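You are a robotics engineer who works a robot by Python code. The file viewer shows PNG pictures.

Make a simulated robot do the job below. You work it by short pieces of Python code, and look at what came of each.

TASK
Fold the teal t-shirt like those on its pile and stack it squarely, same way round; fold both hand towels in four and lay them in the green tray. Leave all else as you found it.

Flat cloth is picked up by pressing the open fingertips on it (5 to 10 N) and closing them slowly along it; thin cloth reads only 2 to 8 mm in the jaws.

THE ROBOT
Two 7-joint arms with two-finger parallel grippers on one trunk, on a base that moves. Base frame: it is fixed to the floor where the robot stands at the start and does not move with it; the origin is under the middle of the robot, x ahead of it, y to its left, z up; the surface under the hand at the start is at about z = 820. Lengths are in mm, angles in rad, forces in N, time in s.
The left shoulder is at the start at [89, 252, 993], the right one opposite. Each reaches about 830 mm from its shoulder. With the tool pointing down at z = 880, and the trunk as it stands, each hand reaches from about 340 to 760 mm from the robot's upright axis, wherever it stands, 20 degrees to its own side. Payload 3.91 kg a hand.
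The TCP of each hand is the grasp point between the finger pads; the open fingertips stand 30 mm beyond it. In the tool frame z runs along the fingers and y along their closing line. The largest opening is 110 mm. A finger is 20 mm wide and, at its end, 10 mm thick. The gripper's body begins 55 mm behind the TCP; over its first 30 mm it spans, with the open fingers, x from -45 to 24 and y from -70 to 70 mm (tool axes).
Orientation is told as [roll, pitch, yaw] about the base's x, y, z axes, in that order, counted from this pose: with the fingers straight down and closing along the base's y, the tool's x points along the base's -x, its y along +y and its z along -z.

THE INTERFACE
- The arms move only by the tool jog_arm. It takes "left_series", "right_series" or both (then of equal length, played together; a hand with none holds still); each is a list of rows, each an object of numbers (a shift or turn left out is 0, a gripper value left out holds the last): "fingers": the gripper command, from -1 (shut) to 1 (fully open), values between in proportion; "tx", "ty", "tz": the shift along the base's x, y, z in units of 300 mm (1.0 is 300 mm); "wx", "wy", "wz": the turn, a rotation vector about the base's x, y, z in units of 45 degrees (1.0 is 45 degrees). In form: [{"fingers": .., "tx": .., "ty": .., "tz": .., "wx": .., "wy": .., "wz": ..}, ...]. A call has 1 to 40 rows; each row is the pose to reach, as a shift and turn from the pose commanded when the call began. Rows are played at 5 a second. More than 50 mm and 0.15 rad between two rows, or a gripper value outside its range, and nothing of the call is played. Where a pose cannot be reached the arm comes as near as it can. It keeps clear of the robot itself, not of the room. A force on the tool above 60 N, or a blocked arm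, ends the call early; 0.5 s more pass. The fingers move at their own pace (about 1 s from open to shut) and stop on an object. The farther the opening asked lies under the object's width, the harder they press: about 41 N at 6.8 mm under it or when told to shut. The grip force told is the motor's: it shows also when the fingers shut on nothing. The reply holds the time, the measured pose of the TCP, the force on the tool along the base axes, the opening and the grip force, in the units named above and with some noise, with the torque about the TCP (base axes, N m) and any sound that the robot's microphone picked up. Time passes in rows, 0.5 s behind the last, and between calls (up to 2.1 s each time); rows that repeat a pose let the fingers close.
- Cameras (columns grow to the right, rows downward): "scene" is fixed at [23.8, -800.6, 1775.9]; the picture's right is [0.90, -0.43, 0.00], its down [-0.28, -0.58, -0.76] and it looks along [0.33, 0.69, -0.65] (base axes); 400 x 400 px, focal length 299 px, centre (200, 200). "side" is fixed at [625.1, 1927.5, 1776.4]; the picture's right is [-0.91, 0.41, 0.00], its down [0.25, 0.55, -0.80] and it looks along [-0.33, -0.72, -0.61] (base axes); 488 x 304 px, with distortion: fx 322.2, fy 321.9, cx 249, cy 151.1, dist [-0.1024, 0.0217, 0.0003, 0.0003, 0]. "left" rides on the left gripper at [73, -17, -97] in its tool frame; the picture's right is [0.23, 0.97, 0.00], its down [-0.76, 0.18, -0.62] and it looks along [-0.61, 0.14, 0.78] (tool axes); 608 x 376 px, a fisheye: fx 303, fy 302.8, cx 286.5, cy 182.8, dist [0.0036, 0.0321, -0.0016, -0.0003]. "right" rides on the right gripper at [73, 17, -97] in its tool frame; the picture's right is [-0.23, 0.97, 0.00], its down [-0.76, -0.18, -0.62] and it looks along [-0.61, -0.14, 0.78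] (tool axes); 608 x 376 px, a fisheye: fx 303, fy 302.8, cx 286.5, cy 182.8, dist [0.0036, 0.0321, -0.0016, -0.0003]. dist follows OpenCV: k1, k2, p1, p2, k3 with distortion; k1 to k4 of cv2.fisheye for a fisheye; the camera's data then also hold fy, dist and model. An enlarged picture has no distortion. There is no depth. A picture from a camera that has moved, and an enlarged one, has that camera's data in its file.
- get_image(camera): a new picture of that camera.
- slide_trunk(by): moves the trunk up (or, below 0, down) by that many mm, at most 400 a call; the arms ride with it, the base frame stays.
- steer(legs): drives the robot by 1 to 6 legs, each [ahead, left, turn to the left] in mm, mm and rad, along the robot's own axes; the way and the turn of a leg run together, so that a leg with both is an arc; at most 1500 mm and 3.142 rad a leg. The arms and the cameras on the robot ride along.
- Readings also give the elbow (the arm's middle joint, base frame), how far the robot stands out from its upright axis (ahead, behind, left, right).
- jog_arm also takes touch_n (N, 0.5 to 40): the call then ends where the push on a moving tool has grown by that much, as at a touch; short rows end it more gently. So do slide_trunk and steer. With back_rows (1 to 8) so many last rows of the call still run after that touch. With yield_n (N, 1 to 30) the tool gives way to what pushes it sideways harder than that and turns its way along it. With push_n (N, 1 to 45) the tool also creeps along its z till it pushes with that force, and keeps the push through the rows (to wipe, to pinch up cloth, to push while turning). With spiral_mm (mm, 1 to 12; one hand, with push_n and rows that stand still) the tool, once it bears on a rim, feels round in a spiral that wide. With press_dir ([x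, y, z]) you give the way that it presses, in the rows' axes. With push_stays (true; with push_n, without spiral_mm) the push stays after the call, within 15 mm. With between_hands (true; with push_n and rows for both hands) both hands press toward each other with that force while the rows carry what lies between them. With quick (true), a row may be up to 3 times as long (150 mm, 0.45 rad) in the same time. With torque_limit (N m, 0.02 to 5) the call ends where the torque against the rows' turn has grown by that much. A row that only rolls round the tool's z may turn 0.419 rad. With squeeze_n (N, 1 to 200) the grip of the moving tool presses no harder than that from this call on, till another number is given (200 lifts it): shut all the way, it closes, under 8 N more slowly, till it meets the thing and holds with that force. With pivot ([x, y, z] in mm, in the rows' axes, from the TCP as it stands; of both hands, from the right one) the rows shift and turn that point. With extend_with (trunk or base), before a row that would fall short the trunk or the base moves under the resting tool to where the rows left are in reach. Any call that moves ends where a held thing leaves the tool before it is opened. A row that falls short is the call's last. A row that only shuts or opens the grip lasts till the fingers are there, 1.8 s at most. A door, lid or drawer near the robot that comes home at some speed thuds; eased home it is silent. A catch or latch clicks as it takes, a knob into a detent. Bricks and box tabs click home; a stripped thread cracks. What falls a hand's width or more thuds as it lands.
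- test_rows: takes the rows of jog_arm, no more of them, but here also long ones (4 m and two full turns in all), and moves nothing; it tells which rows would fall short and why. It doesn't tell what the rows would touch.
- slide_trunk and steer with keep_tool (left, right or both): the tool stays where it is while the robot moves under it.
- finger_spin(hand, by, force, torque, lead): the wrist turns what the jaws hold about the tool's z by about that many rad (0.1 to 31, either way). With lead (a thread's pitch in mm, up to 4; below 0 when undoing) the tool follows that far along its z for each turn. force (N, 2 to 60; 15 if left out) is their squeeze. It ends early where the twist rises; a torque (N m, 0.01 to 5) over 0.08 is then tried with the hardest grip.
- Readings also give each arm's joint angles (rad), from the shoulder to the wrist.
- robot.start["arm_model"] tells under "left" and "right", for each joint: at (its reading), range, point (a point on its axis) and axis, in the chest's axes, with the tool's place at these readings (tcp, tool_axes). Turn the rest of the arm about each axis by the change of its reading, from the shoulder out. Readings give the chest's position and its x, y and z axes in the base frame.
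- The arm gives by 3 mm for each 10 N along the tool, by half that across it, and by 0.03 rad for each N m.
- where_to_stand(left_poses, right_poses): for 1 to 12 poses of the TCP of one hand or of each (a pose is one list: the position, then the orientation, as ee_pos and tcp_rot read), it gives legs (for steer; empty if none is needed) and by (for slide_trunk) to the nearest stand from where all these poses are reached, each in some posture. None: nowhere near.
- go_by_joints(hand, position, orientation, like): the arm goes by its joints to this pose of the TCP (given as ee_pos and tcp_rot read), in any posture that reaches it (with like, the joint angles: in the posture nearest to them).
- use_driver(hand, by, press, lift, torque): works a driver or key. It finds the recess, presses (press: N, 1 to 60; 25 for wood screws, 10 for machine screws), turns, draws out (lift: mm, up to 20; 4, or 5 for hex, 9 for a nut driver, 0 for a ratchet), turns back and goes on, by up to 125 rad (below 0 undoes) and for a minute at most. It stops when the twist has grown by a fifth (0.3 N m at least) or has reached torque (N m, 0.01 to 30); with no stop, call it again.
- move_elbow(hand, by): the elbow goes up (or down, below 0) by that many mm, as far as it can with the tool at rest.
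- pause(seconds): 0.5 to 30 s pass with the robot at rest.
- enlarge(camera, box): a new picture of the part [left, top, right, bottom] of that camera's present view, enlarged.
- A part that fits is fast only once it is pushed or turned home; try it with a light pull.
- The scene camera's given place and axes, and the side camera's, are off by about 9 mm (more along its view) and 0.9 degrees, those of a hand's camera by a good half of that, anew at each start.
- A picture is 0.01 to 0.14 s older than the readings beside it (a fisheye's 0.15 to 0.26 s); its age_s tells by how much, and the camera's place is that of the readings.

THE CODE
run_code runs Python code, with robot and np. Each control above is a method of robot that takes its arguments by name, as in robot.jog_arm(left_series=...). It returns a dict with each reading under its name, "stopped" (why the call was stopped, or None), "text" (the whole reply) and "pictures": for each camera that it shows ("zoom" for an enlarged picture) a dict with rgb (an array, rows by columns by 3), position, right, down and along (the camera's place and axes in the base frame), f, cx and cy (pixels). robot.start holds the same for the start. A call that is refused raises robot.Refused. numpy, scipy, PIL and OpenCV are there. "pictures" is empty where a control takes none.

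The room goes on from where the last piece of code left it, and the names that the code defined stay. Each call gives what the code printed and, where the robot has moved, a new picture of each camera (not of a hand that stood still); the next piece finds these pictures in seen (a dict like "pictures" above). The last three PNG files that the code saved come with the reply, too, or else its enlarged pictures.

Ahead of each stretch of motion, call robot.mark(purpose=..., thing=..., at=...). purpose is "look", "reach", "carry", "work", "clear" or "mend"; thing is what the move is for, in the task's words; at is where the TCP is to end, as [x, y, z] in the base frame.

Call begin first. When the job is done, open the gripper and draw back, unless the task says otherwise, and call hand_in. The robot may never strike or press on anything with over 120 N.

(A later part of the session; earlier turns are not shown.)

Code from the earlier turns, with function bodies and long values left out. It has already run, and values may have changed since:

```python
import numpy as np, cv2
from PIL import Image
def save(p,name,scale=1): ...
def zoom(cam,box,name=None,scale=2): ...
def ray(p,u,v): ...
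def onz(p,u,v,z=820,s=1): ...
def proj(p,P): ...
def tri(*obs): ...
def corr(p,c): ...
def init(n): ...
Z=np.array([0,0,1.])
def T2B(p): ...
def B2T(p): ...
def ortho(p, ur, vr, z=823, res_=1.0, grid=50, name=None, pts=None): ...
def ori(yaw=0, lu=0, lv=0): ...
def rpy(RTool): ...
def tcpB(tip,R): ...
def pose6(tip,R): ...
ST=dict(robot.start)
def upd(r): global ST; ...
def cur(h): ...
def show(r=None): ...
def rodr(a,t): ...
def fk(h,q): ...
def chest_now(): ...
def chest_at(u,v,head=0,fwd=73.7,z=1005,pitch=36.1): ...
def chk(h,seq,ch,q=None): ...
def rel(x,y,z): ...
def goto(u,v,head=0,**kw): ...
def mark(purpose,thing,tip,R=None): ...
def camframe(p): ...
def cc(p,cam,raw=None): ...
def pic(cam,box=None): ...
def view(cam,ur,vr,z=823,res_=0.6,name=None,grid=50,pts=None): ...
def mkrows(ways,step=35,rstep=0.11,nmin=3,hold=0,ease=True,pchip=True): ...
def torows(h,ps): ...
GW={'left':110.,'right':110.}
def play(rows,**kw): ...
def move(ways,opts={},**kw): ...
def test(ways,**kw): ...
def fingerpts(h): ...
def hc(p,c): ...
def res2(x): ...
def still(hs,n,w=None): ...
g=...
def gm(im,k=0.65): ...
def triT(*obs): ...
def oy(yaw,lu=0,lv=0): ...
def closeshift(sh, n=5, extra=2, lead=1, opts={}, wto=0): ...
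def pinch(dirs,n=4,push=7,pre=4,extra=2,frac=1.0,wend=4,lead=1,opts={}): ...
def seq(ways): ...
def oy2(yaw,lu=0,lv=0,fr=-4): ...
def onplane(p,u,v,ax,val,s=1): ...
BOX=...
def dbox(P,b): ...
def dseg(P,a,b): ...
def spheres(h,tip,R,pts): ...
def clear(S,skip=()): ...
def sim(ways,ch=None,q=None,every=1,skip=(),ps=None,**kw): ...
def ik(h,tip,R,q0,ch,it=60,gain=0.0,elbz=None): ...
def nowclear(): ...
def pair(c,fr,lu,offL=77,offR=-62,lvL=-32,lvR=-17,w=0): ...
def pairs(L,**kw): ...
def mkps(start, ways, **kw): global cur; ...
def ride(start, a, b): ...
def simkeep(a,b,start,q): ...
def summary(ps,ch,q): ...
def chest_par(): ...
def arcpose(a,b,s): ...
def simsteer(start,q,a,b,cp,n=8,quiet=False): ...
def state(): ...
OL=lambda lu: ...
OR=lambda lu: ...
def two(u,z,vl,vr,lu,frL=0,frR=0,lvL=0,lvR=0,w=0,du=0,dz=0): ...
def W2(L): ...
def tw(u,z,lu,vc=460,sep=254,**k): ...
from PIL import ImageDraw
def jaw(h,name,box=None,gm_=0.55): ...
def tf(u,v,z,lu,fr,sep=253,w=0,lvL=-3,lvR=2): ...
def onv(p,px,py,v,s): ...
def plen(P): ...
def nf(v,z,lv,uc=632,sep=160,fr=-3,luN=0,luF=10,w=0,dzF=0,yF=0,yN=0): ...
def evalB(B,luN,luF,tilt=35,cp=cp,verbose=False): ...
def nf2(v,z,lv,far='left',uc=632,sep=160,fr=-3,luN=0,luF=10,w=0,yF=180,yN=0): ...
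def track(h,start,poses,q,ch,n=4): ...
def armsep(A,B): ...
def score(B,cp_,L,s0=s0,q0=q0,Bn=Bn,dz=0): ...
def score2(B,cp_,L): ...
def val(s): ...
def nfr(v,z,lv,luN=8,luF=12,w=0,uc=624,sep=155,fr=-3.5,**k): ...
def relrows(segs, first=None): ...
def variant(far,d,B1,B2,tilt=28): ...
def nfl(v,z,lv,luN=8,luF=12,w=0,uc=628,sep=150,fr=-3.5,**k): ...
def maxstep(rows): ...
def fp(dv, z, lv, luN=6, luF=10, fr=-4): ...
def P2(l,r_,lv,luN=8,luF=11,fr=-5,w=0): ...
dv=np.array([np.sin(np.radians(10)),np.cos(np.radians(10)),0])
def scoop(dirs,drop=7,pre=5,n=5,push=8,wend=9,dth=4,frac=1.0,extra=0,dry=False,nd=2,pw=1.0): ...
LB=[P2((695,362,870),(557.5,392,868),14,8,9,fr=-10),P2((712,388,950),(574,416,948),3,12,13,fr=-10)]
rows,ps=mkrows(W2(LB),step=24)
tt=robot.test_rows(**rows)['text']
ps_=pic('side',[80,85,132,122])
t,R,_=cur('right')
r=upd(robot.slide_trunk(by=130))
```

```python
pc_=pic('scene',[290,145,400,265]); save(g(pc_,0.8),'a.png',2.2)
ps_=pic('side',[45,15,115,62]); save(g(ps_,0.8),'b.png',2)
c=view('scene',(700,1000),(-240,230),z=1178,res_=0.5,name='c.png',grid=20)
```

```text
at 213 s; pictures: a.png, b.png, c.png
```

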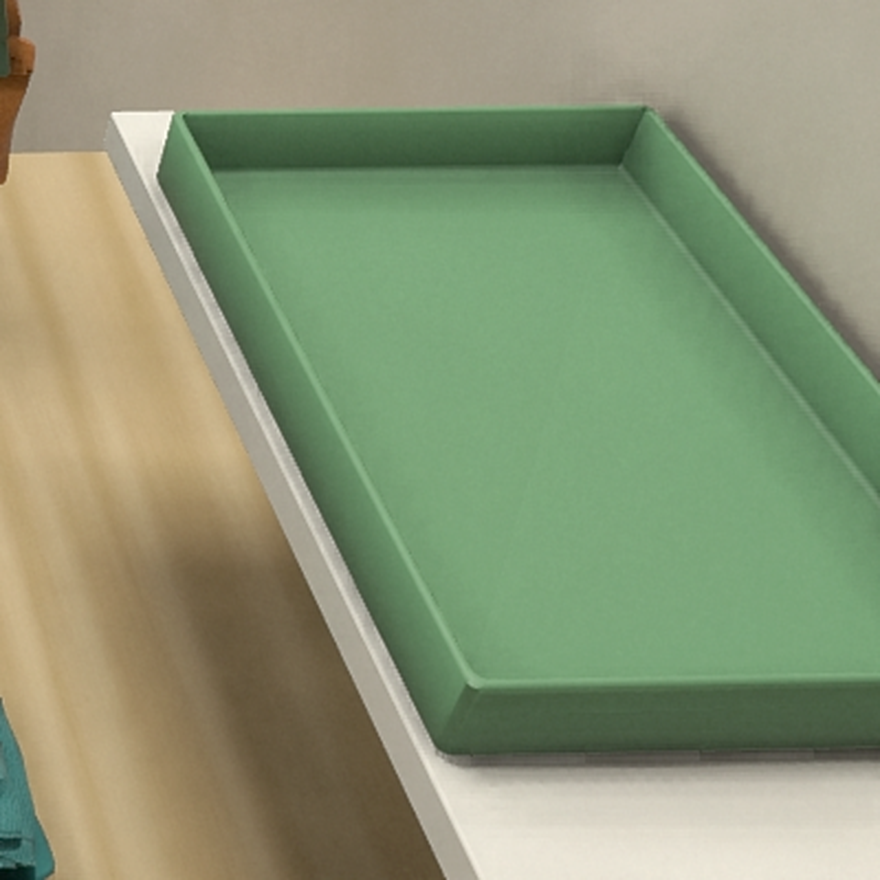

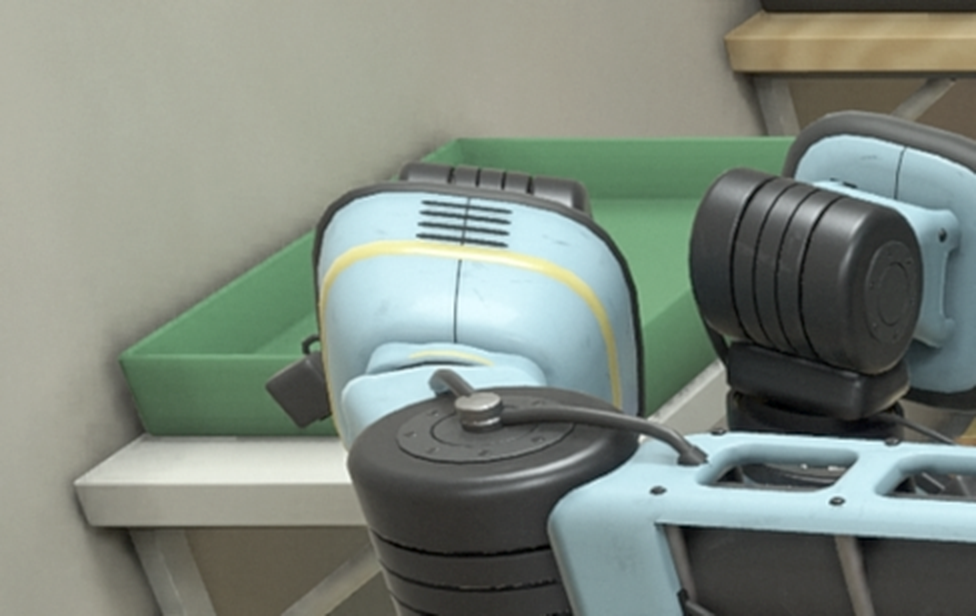

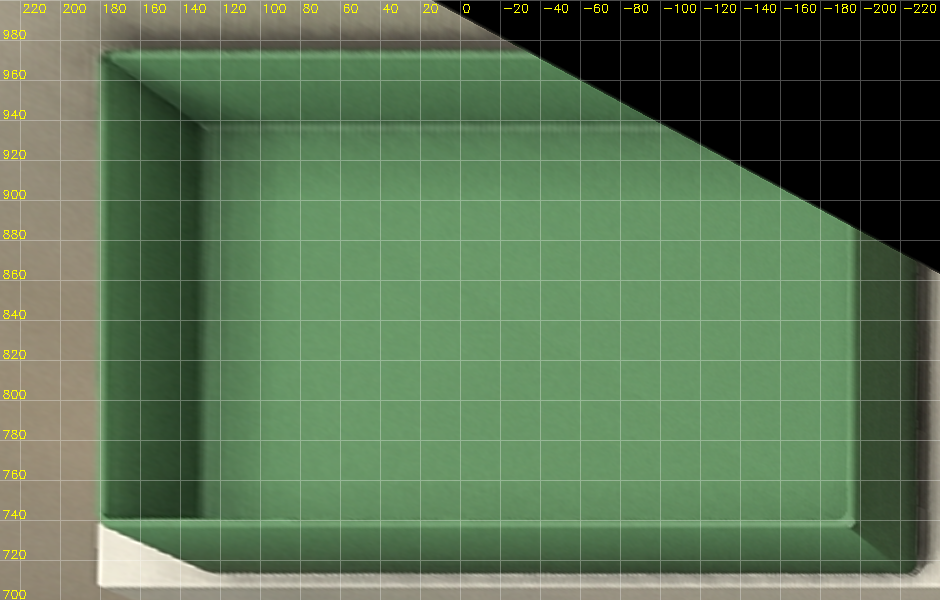

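```python
SEP=np.linalg.norm(cur('left')[0]-cur('right')[0]); print(SEP)
def trp(v,z,lv,uN=795,lu=26,w=0,dl=0,sep=None,dvF=0):
    sep=SEP-1 if sep is None else sep
    return (np.array([uN+sep,v+dvF,z]),oy2(180,lu+dl,lv,0),w),(np.array([uN,v,z]),oy2(0,lu,lv,0),w)
Bn,cp=chest_par(); s0={h:cur(h) for h in('left','right')}; q0={h:np.array(ST[h+'_joint angles']) for h in s0}
LT=[trp(160,1290,0),trp(150,1243,5),trp(72,1166,26),trp(35,1195,22,w=45)]
for B in [(240,150,-10),(270,150,-10),(270,100,-5),(250,220,-18),(280,200,-15),(250,60,0)]:
    t=robot.test_rows(**seq(relrows([(B,p) for p in LT])))['text']
    print(B,t[:330]); print('    ',score2(B,cp,LT))
```

```text
141.06566311740195
(240, 150, -10) left hand would fall short: row 2, 3, 4 (row 2: the arm would meet the other arm; short by 33.0 mm and 0.052 rad; no clear posture reaches the last pose from here; it does with the base 141.0 mm ahead and -141.0 to the left; with extend_with the robot looks for a place from which the rows are in reach)
right hand would fall shor
     None
(270, 150, -10) left hand would fall short: row 3, 4 (row 3: the arm would meet the other arm; short by 99.0 mm and 0.314 rad; no clear posture reaches the last pose from here; it does with the base 71.0 mm ahead and -71.0 to the left; it does with the tool turned by [-0.419, -0.14, -0.297] rad about the base axes; with extend_with the robot lo
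     None
(270, 100, -5) left hand would fall short: row 2, 3, 4 (row 2: the arm would meet the other arm; short by 18.0 mm and 0.035 rad; no clear posture reaches the last pose from here; it does with the base 100.0 mm ahead and 0.0 to the left; it does with the tool turned by [-0.419, -0.105, -0.297] rad about the base axes; with extend_with the robot
     None
(250, 220, -18) left hand would fall short: row 2, 3, 4 (row 2: the arm would meet the other arm; short by 18.0 mm and 0.035 rad; no clear posture reaches the last pose from here; it does with the base 200.0 mm ahead and 0.0 to the left; with extend_with the robot looks for a place from which the rows are in reach)
right hand would fall short: 
     None
(280, 200, -15) left hand would fall short: row 3, 4 (row 3: the arm would meet the other arm; short by 73.0 mm and 0.227 rad; no clear posture reaches the last pose from here; it does with the base 71.0 mm ahead and -71.0 to the left; it does with the tool turned by [-0.401, -0.175, -0.297] rad about the base axes; with extend_with the robot l
     None
(250, 60, 0) left hand would fall short: row 1, 2, 3, 4 (row 1: the arm would meet the other arm; short by 23.0 mm and 0.017 rad; no clear posture reaches the last pose from here; it does with the base 71.0 mm ahead and -71.0 to the left; with extend_with the robot looks for a place from which the rows are in reach)
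right hand would fall sho
     None
at 213 s; pictures: scene, side
```

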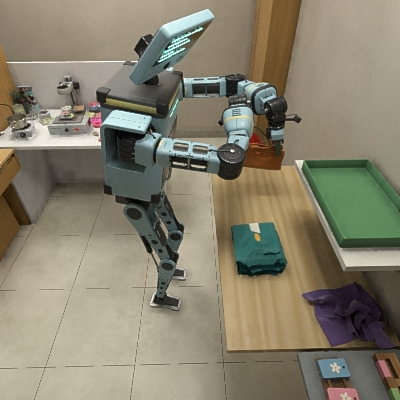

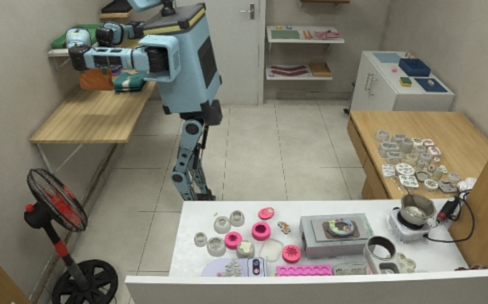

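```python
def overlay(cam,box,pts,name,s=2):
    p=pic(cam,box); im=Image.fromarray(g(p,0.7)['rgb']); im=im.resize((int(im.width*s),int(im.height*s)),Image.LANCZOS); d=ImageDraw.Draw(im)
    for P,col,lab in pts:
        uv=proj(p,T2B(np.array(P)))*s; d.line([tuple(x) for x in uv],fill=col,width=1); d.text(tuple(uv[-1]),lab,fill=col)
    im.save(name)
def body(a,l,z): Rz=rodr(Z,np.radians(Bn[2])); return np.array([Bn[0],Bn[1],0])+Rz@np.array([a,l,z])
for cam,box,l,nm in(('scene',[80,110,260,320],-130,'a.png'),('side',[140,60,290,210],130,'b.png')):
    pts=[([body(a,l,z) for z in np.linspace(300,1100,9)],'yellow',str(a)) for a in(-100,0,100,200)]+[([body(a,l,z) for a in np.linspace(-150,270,5)],'red',str(z)) for z in(500,795,820,890)]
    overlay(cam,box,pts,nm,2)
print(np.linalg.norm(np.diff(fk('left',q0['left'])[2],axis=0),axis=1))
```

```text
[ 70.   99.9 234.8 102.8 208.9  55. ]
at 213 s; pictures: a.png, b.png
```

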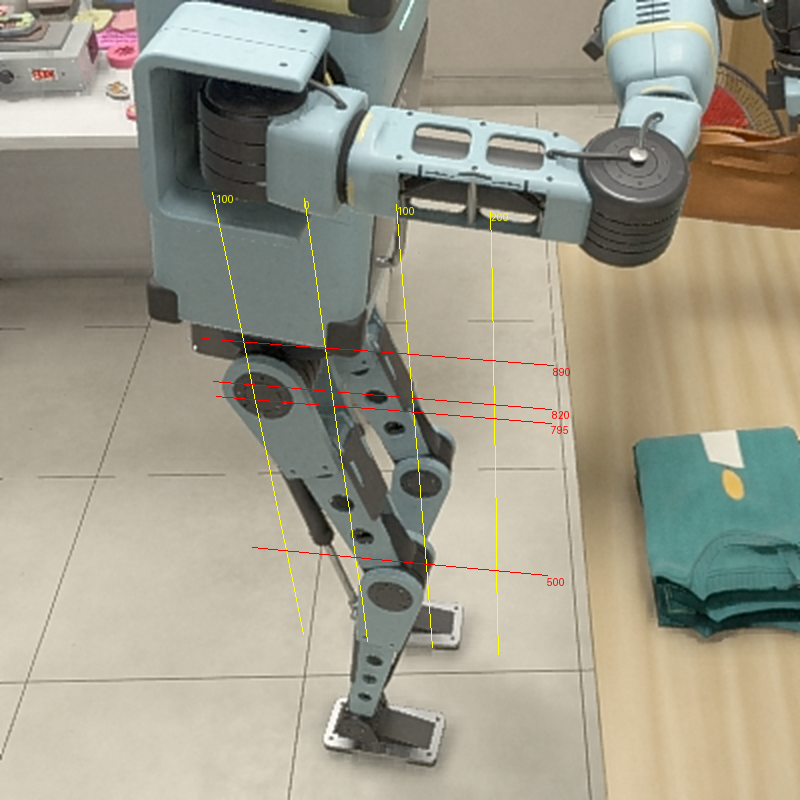

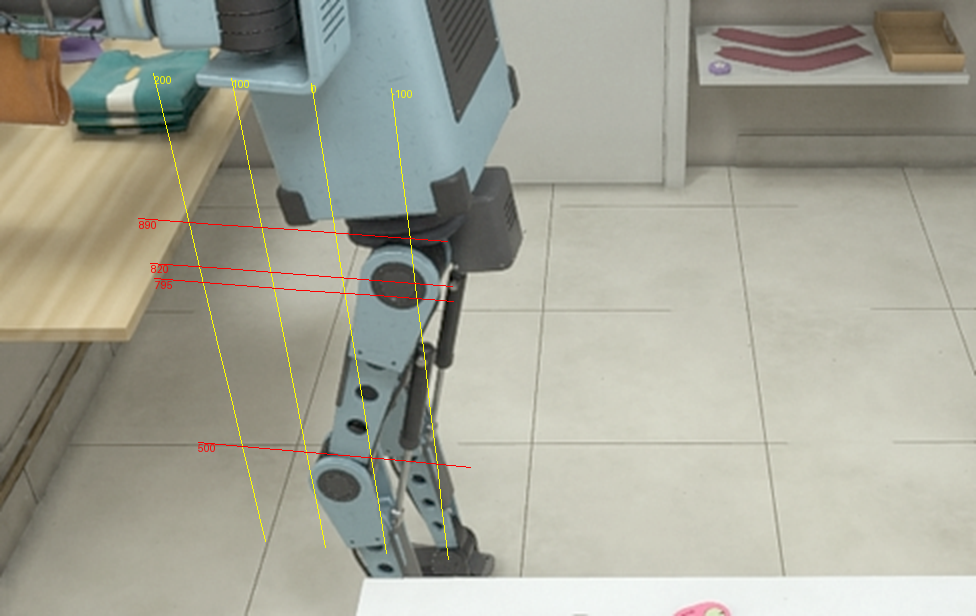

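```python
def trp(v,z,lv,uN=795,lu=26,w=0,dl=0,sep=None,spl=0,dvF=0):
    sep=SEP-1 if sep is None else sep
    return (np.array([uN+sep,v+dvF,z]),oy2(180,lu+dl,lv-spl,0),w),(np.array([uN,v,z]),oy2(0,lu,lv+spl*0.5,0),w)
def LTf(spl=0,lu=26,dl=0,tilt=24,v0=72): 
    k=dict(spl=spl,lu=lu,dl=dl)
    return [trp(v0+88,1290,0,**k),trp(v0+78,1243,5,**k),trp(v0,1166,tilt,**k),trp(v0-35,1200,tilt-6,w=45,**k)]
for B in [(330,150,-10),(330,100,-5),(330,200,-18),(340,60,0),(330,120,-12)]:
  for spl in (0,8):
    LT=LTf(spl)
    t=robot.test_rows(**seq(relrows([(B,p) for p in LT])))['text']
    print(B,spl,t[:150].replace('\n',' ')); print('    ',score2(B,cp,LT))
```

```text
(330, 150, -10) 0 left hand would fall short: row 4 (row 4: the arm would meet the robot's body; short by 12.0 mm and 0.017 rad; the last pose is in reach with the trun
     (-48, 13, 'cam-wall', 1.89, -0.3, 0.54)
(330, 150, -10) 8 every row is in reach
     (-17, 13, 'cam-wall', 1.85, -0.16, 0.76)
(330, 100, -5) 0 right hand would fall short: row 4 (row 4: the arm would meet the other arm; short by 4.0 mm and 0.017 rad; another posture of the arm reaches the las
     (-45, 13, 'cam-wall', 1.9, -0.22, 0.73)
(330, 100, -5) 8 every row is in reach
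     (-18, 13, 'cam-wall', 1.87, -0.11, 0.87)
(330, 200, -18) 0 right hand would fall short: row 4 (row 4: the arm would meet the other arm; short by 45.0 mm and 0.105 rad; another posture of the arm reaches the la
     (-46, 13, 'cam-wall', 1.84, -0.29, 0.45)
(330, 200, -18) 8 every row is in reach
     (-13, 13, 'cam-wall', 1.81, -0.13, 0.72)
(340, 60, 0) 0 every row is in reach
     (-44, 13, 'cam-wall', 1.92, -0.18, 0.86)
(340, 60, 0) 8 every row is in reach
     (-22, 13, 'cam-wall', 1.9, -0.11, 0.97)
(330, 120, -12) 0 every row is in reach
     (-35, 13, 'cam-wall', 1.85, -0.19, 0.87)
(330, 120, -12) 8 every row is in reach
     (-11, 13, 'cam-wall', 1.82, -0.16, 1.0)
at 213 s; pictures: scene, side
```

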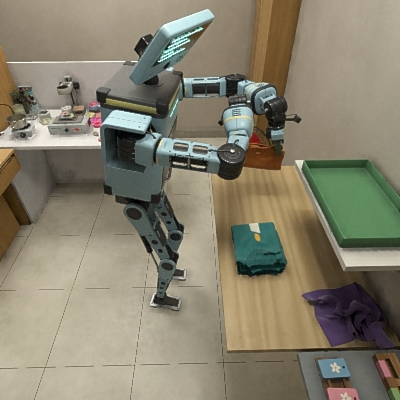

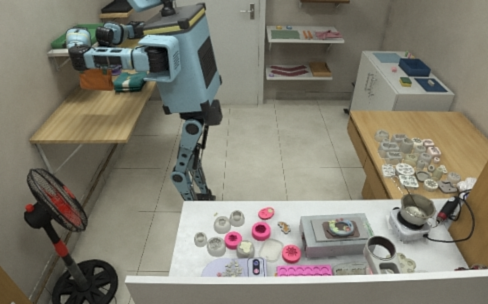

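```python
def onu(p,px,py,u,s):
    a=B2T(onz(p,px,py,800,s)); b=B2T(onz(p,px,py,900,s)); t=(u-a[0])/(b[0]-a[0]); return a+(b-a)*t
ps_=pic('side',[45,15,115,62]); print('2nd shelf wall corner',onu(ps_,727,40,982,2),'own shelf',onu(ps_,76,483,982,2))
Bt=(330,120,-12)
LT=LTf(spl=8,lu=27,dl=4)
top=trp(160,1305,0,spl=8,lu=27,dl=4)
print(robot.test_rows(**seq(relrows([(Bt,p) for p in [top]+LT[1:]])))['text']); print(score2(Bt,cp,LT))
W=relrows([(Bt,top)]); print({h:W[h][0][0].round() for h in W})
rows,ps=mkrows(W,step=35)
print(robot.test_rows(**rows)['text']); q=sim(None,ps=ps,every=3)
P=simsteer({h:W[h][0] for h in W},q,Bn,Bt,cp)
st={h:P[h] for h in P}
q=sim(None,ps=mkps(st,W2(LT[1:]),step=30),q=q,ch=chest_at(*Bt,**cp),every=2)
```

```text
2nd shelf wall corner [ 982.  -588.9 1133.5] own shelf [ 982.   235.5 1136.2]
every row is in reach
(-18, 22, 'body-tray', 1.82, -0.16, 1.12)
{'left': array([ 763.,  511., 1305.]), 'right': array([ 623.,  501., 1305.])}
every row is in reach
 | l [ 716  394 1079] err 0/0 elb [ 542  675 1270] clr 97 body-shelf | r [ 577  420 1080] err 0/0 elb [ 465  125 1214] clr 187 body-shelf | arms 0 fore/body
 | l [ 732  436 1159] err 0/0 elb [ 536  720 1305] clr 171 body-shelf | r [ 594  449 1160] err 0/0 elb [ 471  155 1264] clr 212 elbow-tray | arms -6 fore/body
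 | l [ 751  481 1247] err 0/0 elb [ 522  756 1339] clr 200 cam-wall | r [ 611  480 1247] err 0/0 elb [ 464  191 1321] clr 240 elbow-tray | arms -16 fore/body
 | l [ 763  511 1305] err 0/0 elb [ 511  772 1360] clr 201 cam-wall | r [ 623  501 1305] err 0/0 elb [ 452  217 1358] clr 270 elbow-tray | arms -20 fore/body
steer [184. 392.  -9.] | l [ 786.  467. 1305.] clr 178 cam-wall | r [ 646.  459. 1305.] clr 251 elbow-tray
steer [206. 354.  -9.] | l [ 808.  424. 1305.] clr 155 cam-wall | r [ 668.  417. 1305.] clr 235 elbow-tray
steer [227. 315. -10.] | l [ 830.  380. 1305.] clr 133 cam-wall | r [ 690.  375. 1305.] clr 219 elbow-tray
steer [249. 276. -10.] | l [ 852.  337. 1305.] clr 111 cam-wall | r [ 712.  332. 1305.] clr 205 elbow-tray
steer [269. 238. -11.] | l [ 873.  293. 1305.] clr 89 cam-wall | r [ 733.  289. 1305.] clr 191 elbow-tray
steer [290. 199. -11.] | l [ 894.  249. 1305.] clr 68 cam-wall | r [ 754.  246. 1305.] clr 178 elbow-tray
steer [310. 159. -12.] | l [ 915.  204. 1305.] clr 47 cam-wall | r [ 775.  203. 1305.] clr 165 elbow-tray
steer [330. 120. -12.] | l [ 935.  160. 1305.] clr 26 cam-wall | r [ 795.  160. 1305.] clr 154 elbow-tray
   steer worst (26, 'cam-wall', 'left', np.float64(1.0))
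 | l [ 935  160 1297] err 0/0 elb [ 702  439 1357] clr 26 cam-wall | r [ 795  160 1297] err 0/0 elb [ 608 -116 1352] clr 148 elbow-tray | arms -19 fore/body
 | l [ 935  151 1248] err 0/0 elb [ 709  434 1340] clr 26 cam-wall | r [ 795  151 1248] err 0/0 elb [ 617 -146 1313] clr 111 elbow-tray | arms -15 fore/body
 | l [ 935  124 1199] err 0/0 elb [ 718  388 1331] clr 26 cam-wall | r [ 795  124 1199] err 0/0 elb [ 614 -205 1254] clr 69 body-tray | arms -14 fore/body
 | l [ 935   79 1167] err 0/0 elb [ 717  317 1324] clr 26 cam-wall | r [ 795   79 1167] err 0/0 elb [ 589 -267 1203] clr 24 body-tray | arms -17 fore/body
 | l [ 935   42 1192] err 0/0 elb [ 709  289 1333] clr 26 cam-wall | r [ 795   42 1192] err 0/0 elb [ 584 -283 1226] clr 55 body-tray | arms -18 fore/body
 | l [ 935   37 1200] err 0/0 elb [ 708  287 1336] clr 26 cam-wall | r [ 795   37 1200] err 0/0 elb [ 584 -283 1233] clr 65 body-tray | arms -18 fore/body
at 213 s; pictures: scene, side, 643_zoom.png
```

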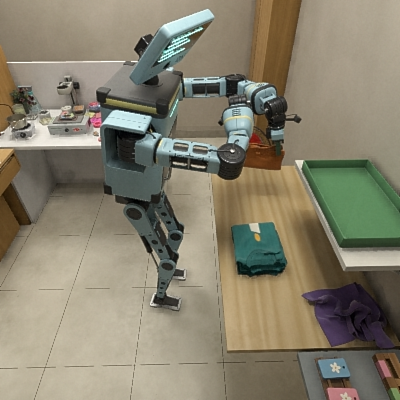

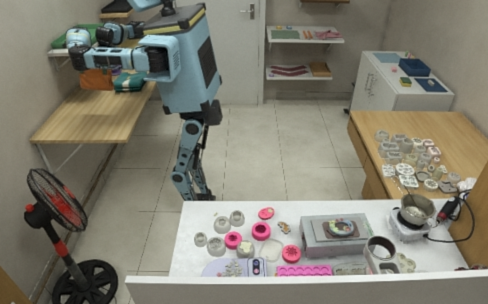

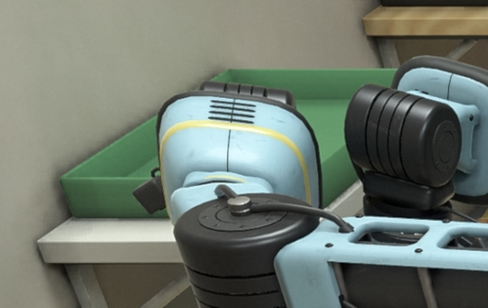

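```python
BOX['shelf2']=((720,-1100,1105),(985,-580,1200))
top=trp(160,1305,0,spl=8,lu=27,dl=4,uN=773)
W=relrows([(Bt,top)]); rows,ps=mkrows(W,step=35)
tt=robot.test_rows(**rows)['text']; print(tt)
if 'every row' in tt:
    mark('carry','orange hand towel',top[1][0],top[1][1])
    r=play(rows)
    s0={h:cur(h) for h in('left','right')}; q0={h:np.array(ST[h+'_joint angles']) for h in s0}; Bn,cp=chest_par()
    P=simsteer(s0,q0,Bn,Bt,cp,quiet=True)
    if min(s0['left'][2],s0['right'][2])>8 and r['stopped'] is None:
        r=goto(*Bt); show(r); print(r['stopped']); nowclear()
    save(g(pic('side',[35,0,115,62])),'a.png',2); save(g(pic('scene',[280,110,400,250])),'b.png',2)
```

```text
every row is in reach
left tip [ 738.4  508.6 1308.7] z [0.53, -0.08, -0.85] w 10.8 gf 40.2 F [-4.   0.1  0.9] elb [ 507.  780. 1361.] q [2.07, 0.54, -1.32, 1.54, -1.76, 1.69, 1.21]
right tip [ 600.1  499.3 1306.9] z [0.44, 0.09, -0.89] w 10.8 gf 40.3 F [ 4.6 -0.4 -1.5] elb [ 442.  200. 1387.] q [2.12, -0.12, -1.23, 1.36, 1.46, -1.75, 1.29]
t 215.4 base [162. 430.] -7.9 chest [ 153.1  429.3 1256.3]
>> left joints allow a turn about the tool's z of: [4.189, -1.92]
>> right joints allow a turn about the tool's z of: [1.396, -3.142]
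   steer worst (52, 'cam-wall', 'left', np.float64(1.0))
leg [219.05, -276.42, -0.07]
left tip [ 908.9  152.  1308.5] z [0.52, -0.12, -0.85] w 10.8 gf 39.1 F [-4.6  0.4  1. ] elb [ 698.  440. 1361.] q [2.07, 0.54, -1.32, 1.53, -1.76, 1.69, 1.21]
right tip [ 770.3  153.2 1306.8] z [0.45, 0.06, -0.89] w 10.8 gf 40.6 F [ 5.3 -0.6 -1.3] elb [ 589. -133. 1387.] q [2.12, -0.11, -1.23, 1.36, 1.45, -1.75, 1.28]
t 218.8 base [329.3 115.3] -12.8 chest [ 318.8  117.  1256.1]
None
left clearance 53 cam-wall
right clearance 187 elbow-tray
at 219 s; pictures: scene, right, left, side, a.png, b.png
```

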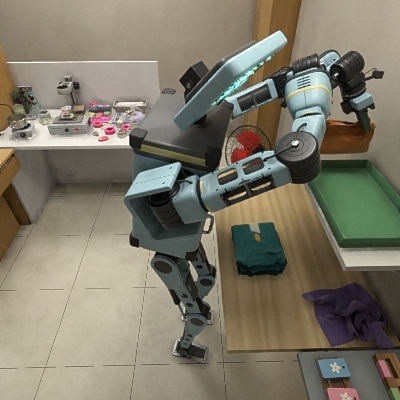

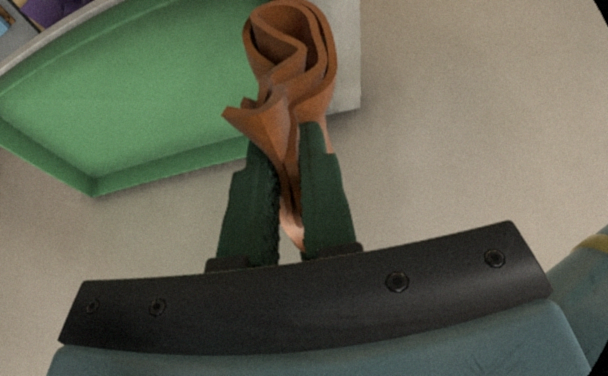

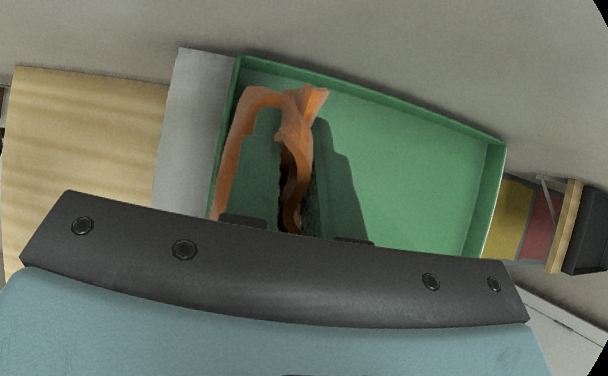

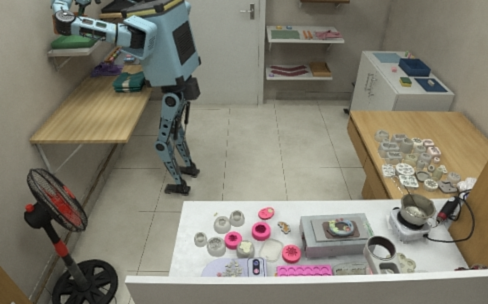

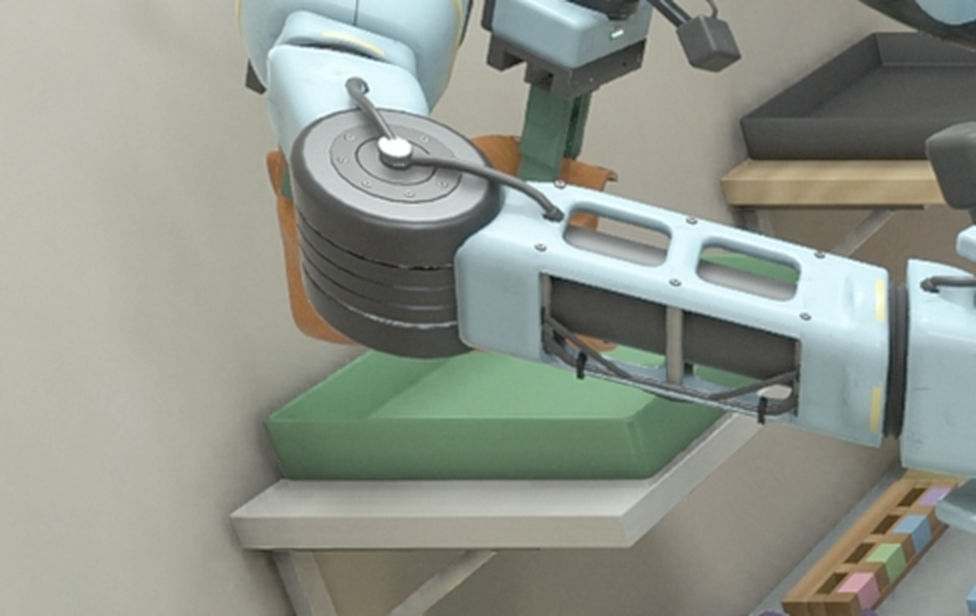

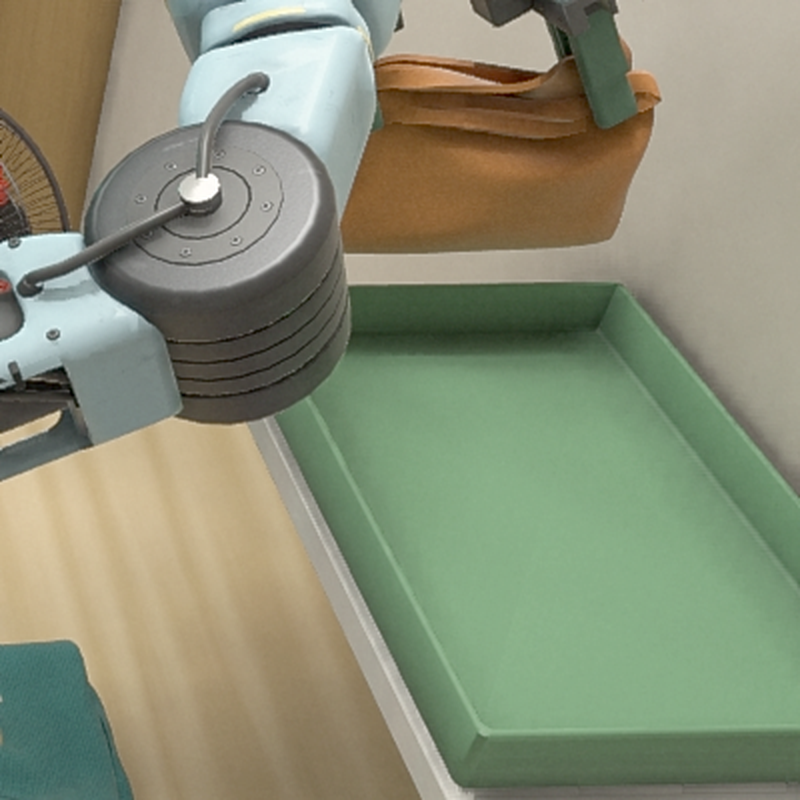

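```python
ps_=pic('side',[35,0,115,62]); pc_=pic('scene',[280,110,400,250]); pl_=pic('left'); pr_=pic('right')
print('spine far',triT((pc_,612,238,2),(ps_,303,333,2)))
print('far top',triT((pc_,660,97,2),(ps_,268,155,2)))
print('near top corner',triT((pr_,223,113,1),(ps_,617,175,2)))
print('spine near',onv(ps_,615,345,155,2), B2T(onz(pr_,290,0,1208)))
a=view('left',(720,1000),(-220,220),z=1178,res_=0.5,name='a.png',grid=20)
b=view('right',(700,1000),(-220,220),z=1178,res_=0.5,name='b.png',grid=20)
```

```text
spine far (array([ 941. ,  156.6, 1225.6]), [0.3, 0.3])
far top (array([ 927.2,  144.3, 1327.4]), [2.8, 2.8])
near top corner (array([ 720.7,  138.4, 1317.3]), [1.7, 1.7])
spine near [ 745.4  155.  1217.4] [ 752.9  176.2 1208. ]
at 219 s; pictures: a.png, b.png
```

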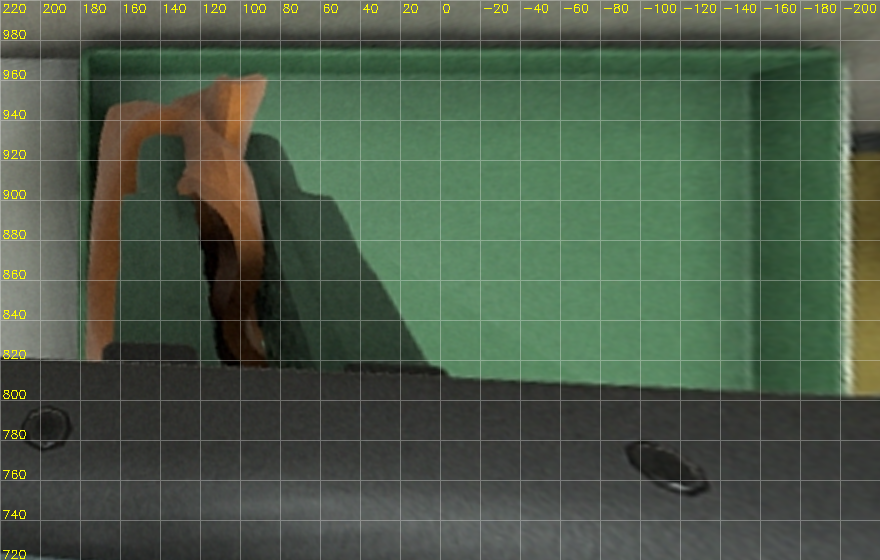

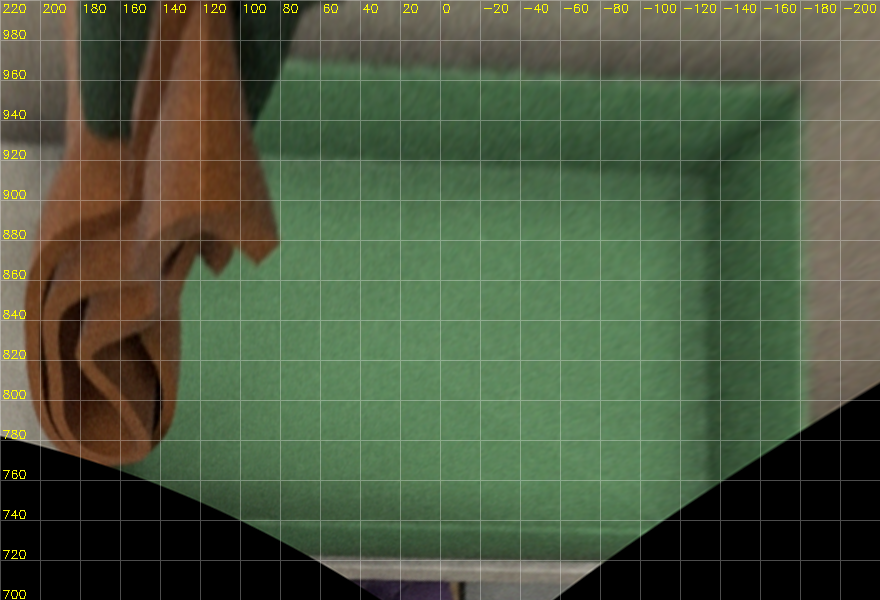

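```python
k=dict(spl=8,lu=27,dl=4,uN=795.5,sep=136)
LT=[trp(141,1268,0,**k),trp(134,1232,5,**k),trp(104,1193,15,**k),trp(66,1168,25,**k)]
rows,ps=mkrows(W2(LT),step=22)
tt=robot.test_rows(**rows)['text']; print(tt); summary(ps,chest_now(),{h:np.array(ST[h+'_joint angles']) for h in ps})
if 'every row' in tt:
    mark('carry','orange hand towel',LT[-1][1][0],LT[-1][1][1])
    r=play(rows); nowclear()
    save(g(pic('side',[40,5,115,62])),'a.png',2); save(g(pic('scene',[295,135,400,240])),'b.png',2); save(g(pic('right'),0.6),'c.png',1.3)
```

```text
every row is in reach
   worst (23, 'body-tray', 'right', 10) err 0 arms -21 {'left': [1.95, 0.13, -1.61, 1.23, -1.97, 1.74, 1.17], 'right': [1.66, 0.37, -1.22, 1.85, 1.28, -1.29, 1.37]}
left tip [ 930.4   66.5 1169.3] z [0.52, 0.25, -0.82] w 10.8 gf 38.7 F [-1.4  0.7  1. ] elb [ 714.  302. 1322.] q [1.94, 0.13, -1.6, 1.23, -1.98, 1.74, 1.17]
right tip [ 794.9   66.5 1168.2] z [0.45, 0.43, -0.78] w 10.8 gf 39.7 F [ 2.1 -1.   0.2] elb [ 575. -294. 1239.] q [1.65, 0.37, -1.22, 1.85, 1.28, -1.3, 1.36]
t 222.1 base [329.4 115.3] -12.8 chest [ 318.1  118.1 1256.4]
>> left joints allow a turn about the tool's z of: [4.189, -1.92]
>> right joints allow a turn about the tool's z of: [1.222, -3.142]
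left clearance 28 body-tray
right clearance 23 body-tray
at 222 s; pictures: scene, right, left, side, a.png, b.png, c.png
```

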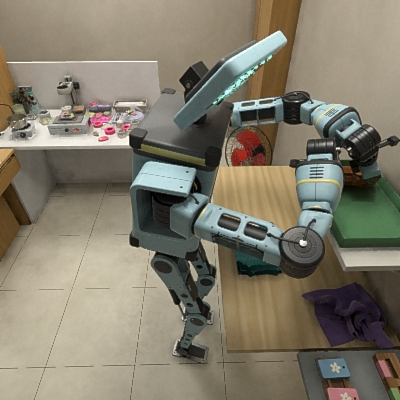

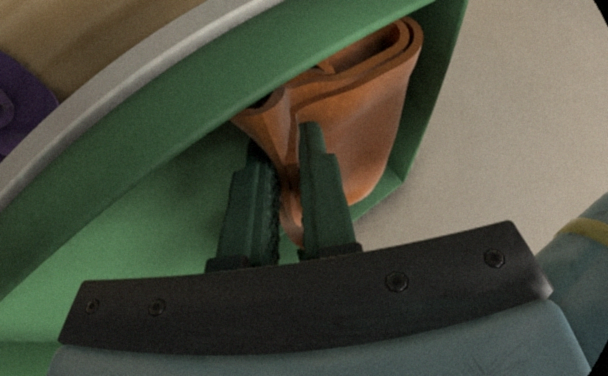

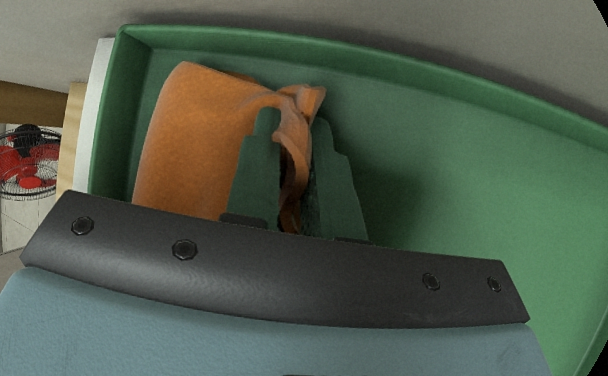

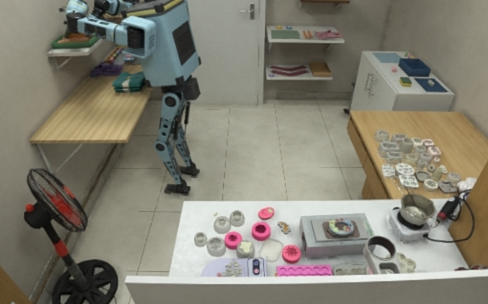

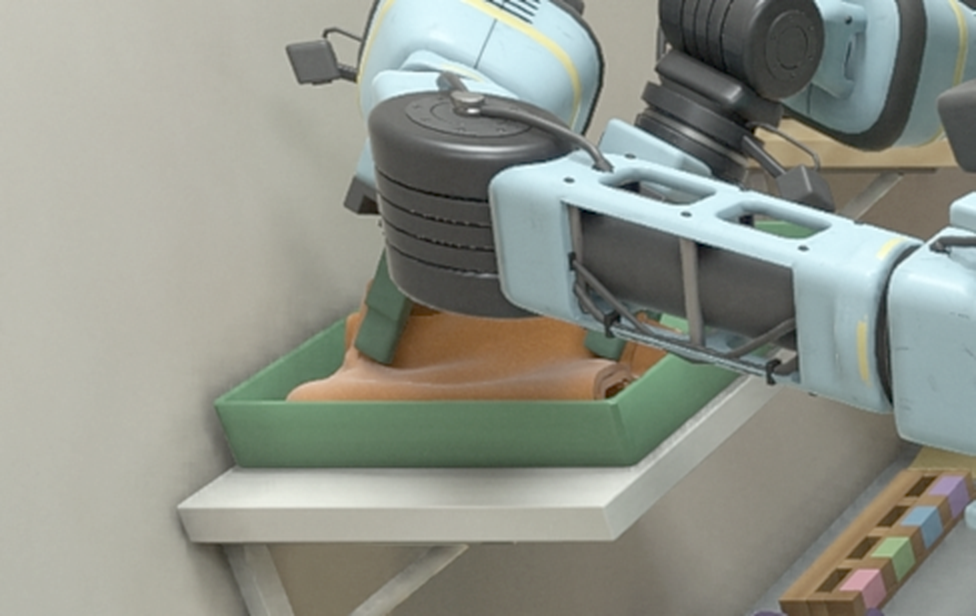

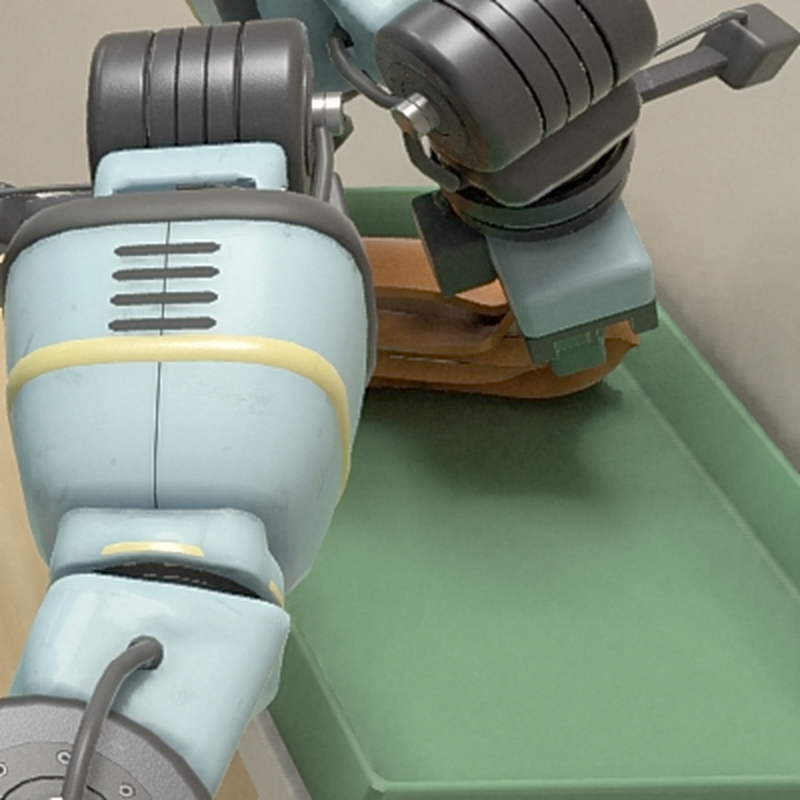

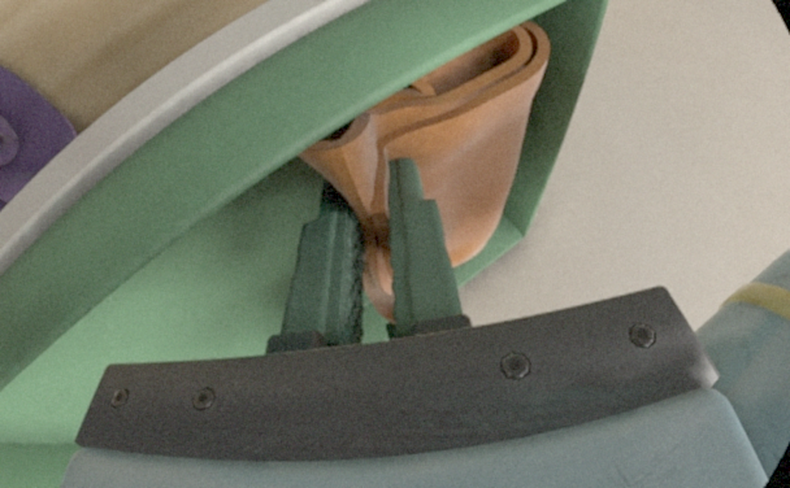

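```python
k=dict(spl=8,lu=27,dl=4,uN=795.5,sep=136); k2=dict(spl=8,lu=27,dl=3,uN=790,sep=139); k3=dict(spl=8,lu=27,dl=2,uN=775,sep=143)
Ls=[trp(63,1172,25,w=22,**k),trp(56,1177,25,w=37,**k),trp(46,1181,24,w=46,**k),trp(32,1186,22,w=50,**k),trp(19,1196,18,w=52,**k),trp(12,1213,14,w=52,**k2),trp(10,1236,9,w=50,**k2),trp(10,1256,5,w=48,**k3),trp(10,1265,3,w=46,**k3)]
rows=seq(W2(Ls)); print(maxstep(rows)); tt=robot.test_rows(**rows)['text']; print(tt); summary(W2(Ls),chest_now(),{h:np.array(ST[h+'_joint angles']) for h in ps})
if 'every row' in tt:
    mark('clear','orange hand towel',Ls[-1][1][0],Ls[-1][1][1])
    r=play(rows); nowclear()
    save(g(pic('left'),0.6),'a.png',1.5); save(g(pic('scene',[295,135,400,240])),'b.png',2); save(g(pic('right'),0.6),'c.png',1.5)
```

```text
(np.float64(25.4), 0.087)
every row is in reach
   worst (27, 'body-tray', 'right', 0) err 0 arms -23 {'left': [2.02, 0.11, -1.37, 1.13, -1.86, 1.65, 1.22], 'right': [1.96, 0.33, -1.21, 1.74, 1.46, -1.68, 1.22]}
left tip [ 918.   10. 1265.] z [0.48, -0.07, -0.87] w 45.6 gf 0.0 F [-0.2  0.1  0.3] elb [ 704.  296. 1354.] q [2.02, 0.11, -1.38, 1.13, -1.86, 1.66, 1.22]
right tip [ 774.9   10.1 1265.2] z [0.45, 0.11, -0.88] w 45.6 gf 0.0 F [ 0.5 -0.7  0.2] elb [ 572. -278. 1338.] q [1.96, 0.32, -1.21, 1.74, 1.46, -1.68, 1.22]
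t 224.7 base [329.4 115.3] -12.8 chest [ 317.8  117.4 1256.6]
>> left joints allow a turn about the tool's z of: [4.189, -1.92]
>> right joints allow a turn about the tool's z of: [1.571, -3.142]
left clearance 38 cam-wall
right clearance 148 body-tray
at 225 s; pictures: scene, right, left, side, a.png, b.png, c.png
```

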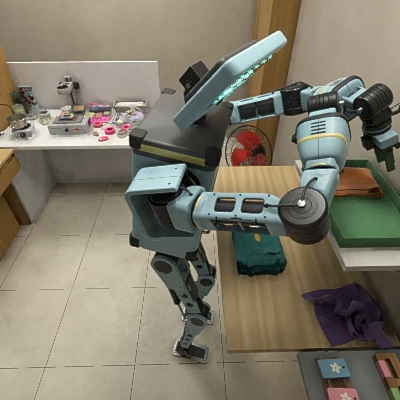

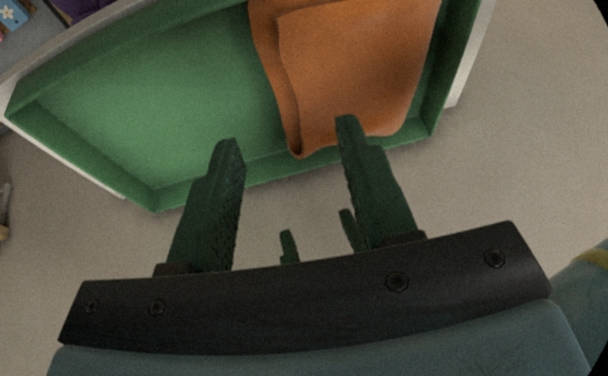

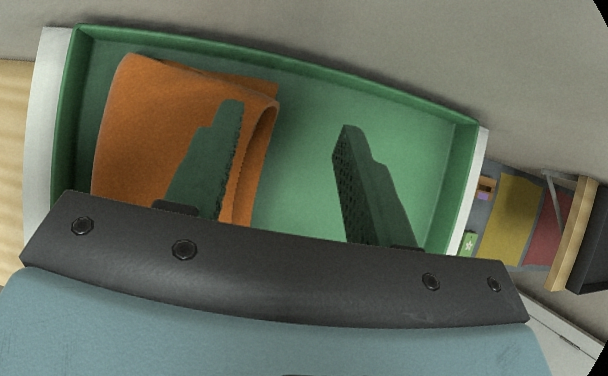

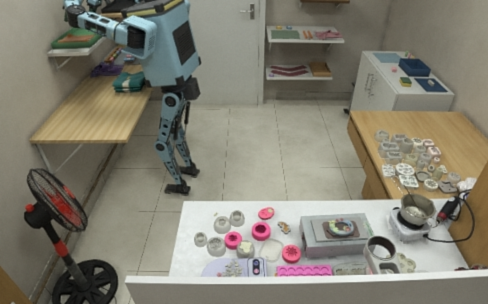

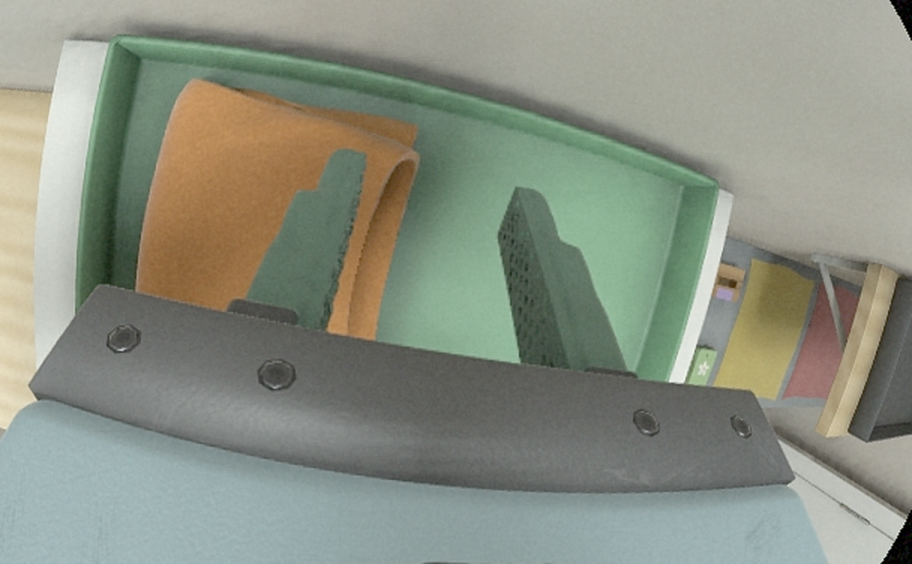

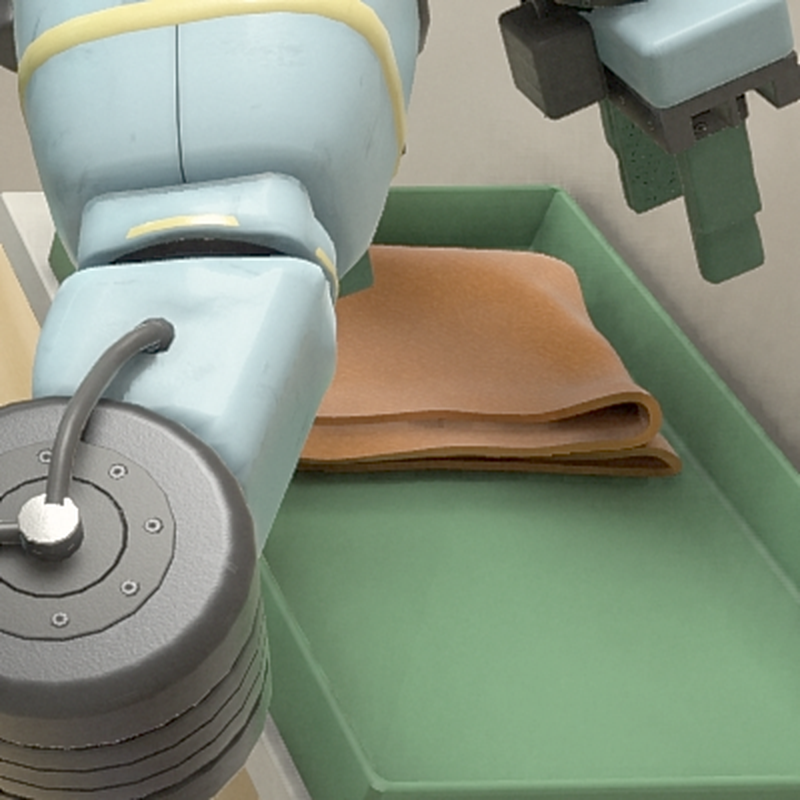

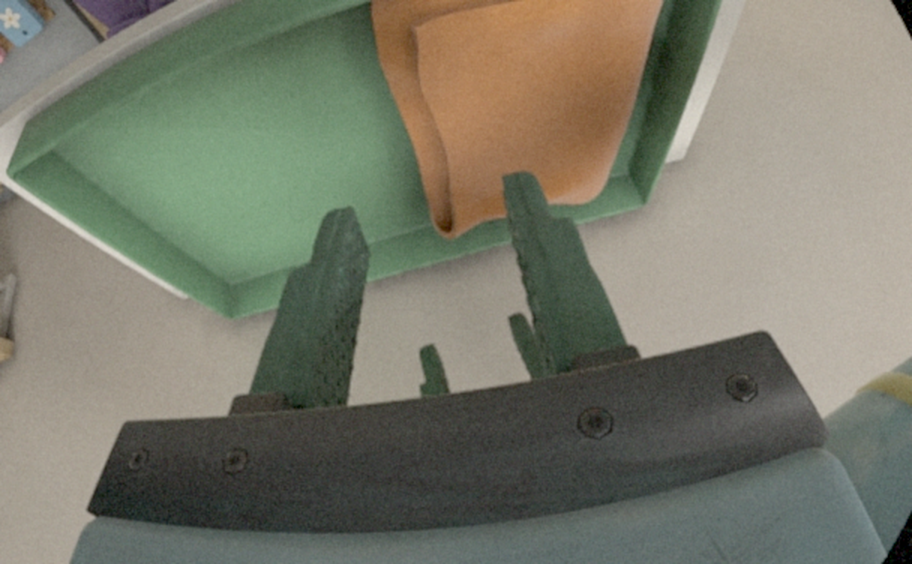

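```python
a=view('scene',(680,1000),(-370,-50),z=823,res_=0.4,name='a.png',grid=20)
save(g(pic('scene',[295,272,400,355]),0.55),'b.png',2.2)
save(g(pic('side',[85,55,135,85]),0.55),'c.png',2)
```

```text
at 225 s; pictures: a.png, b.png, c.png
```

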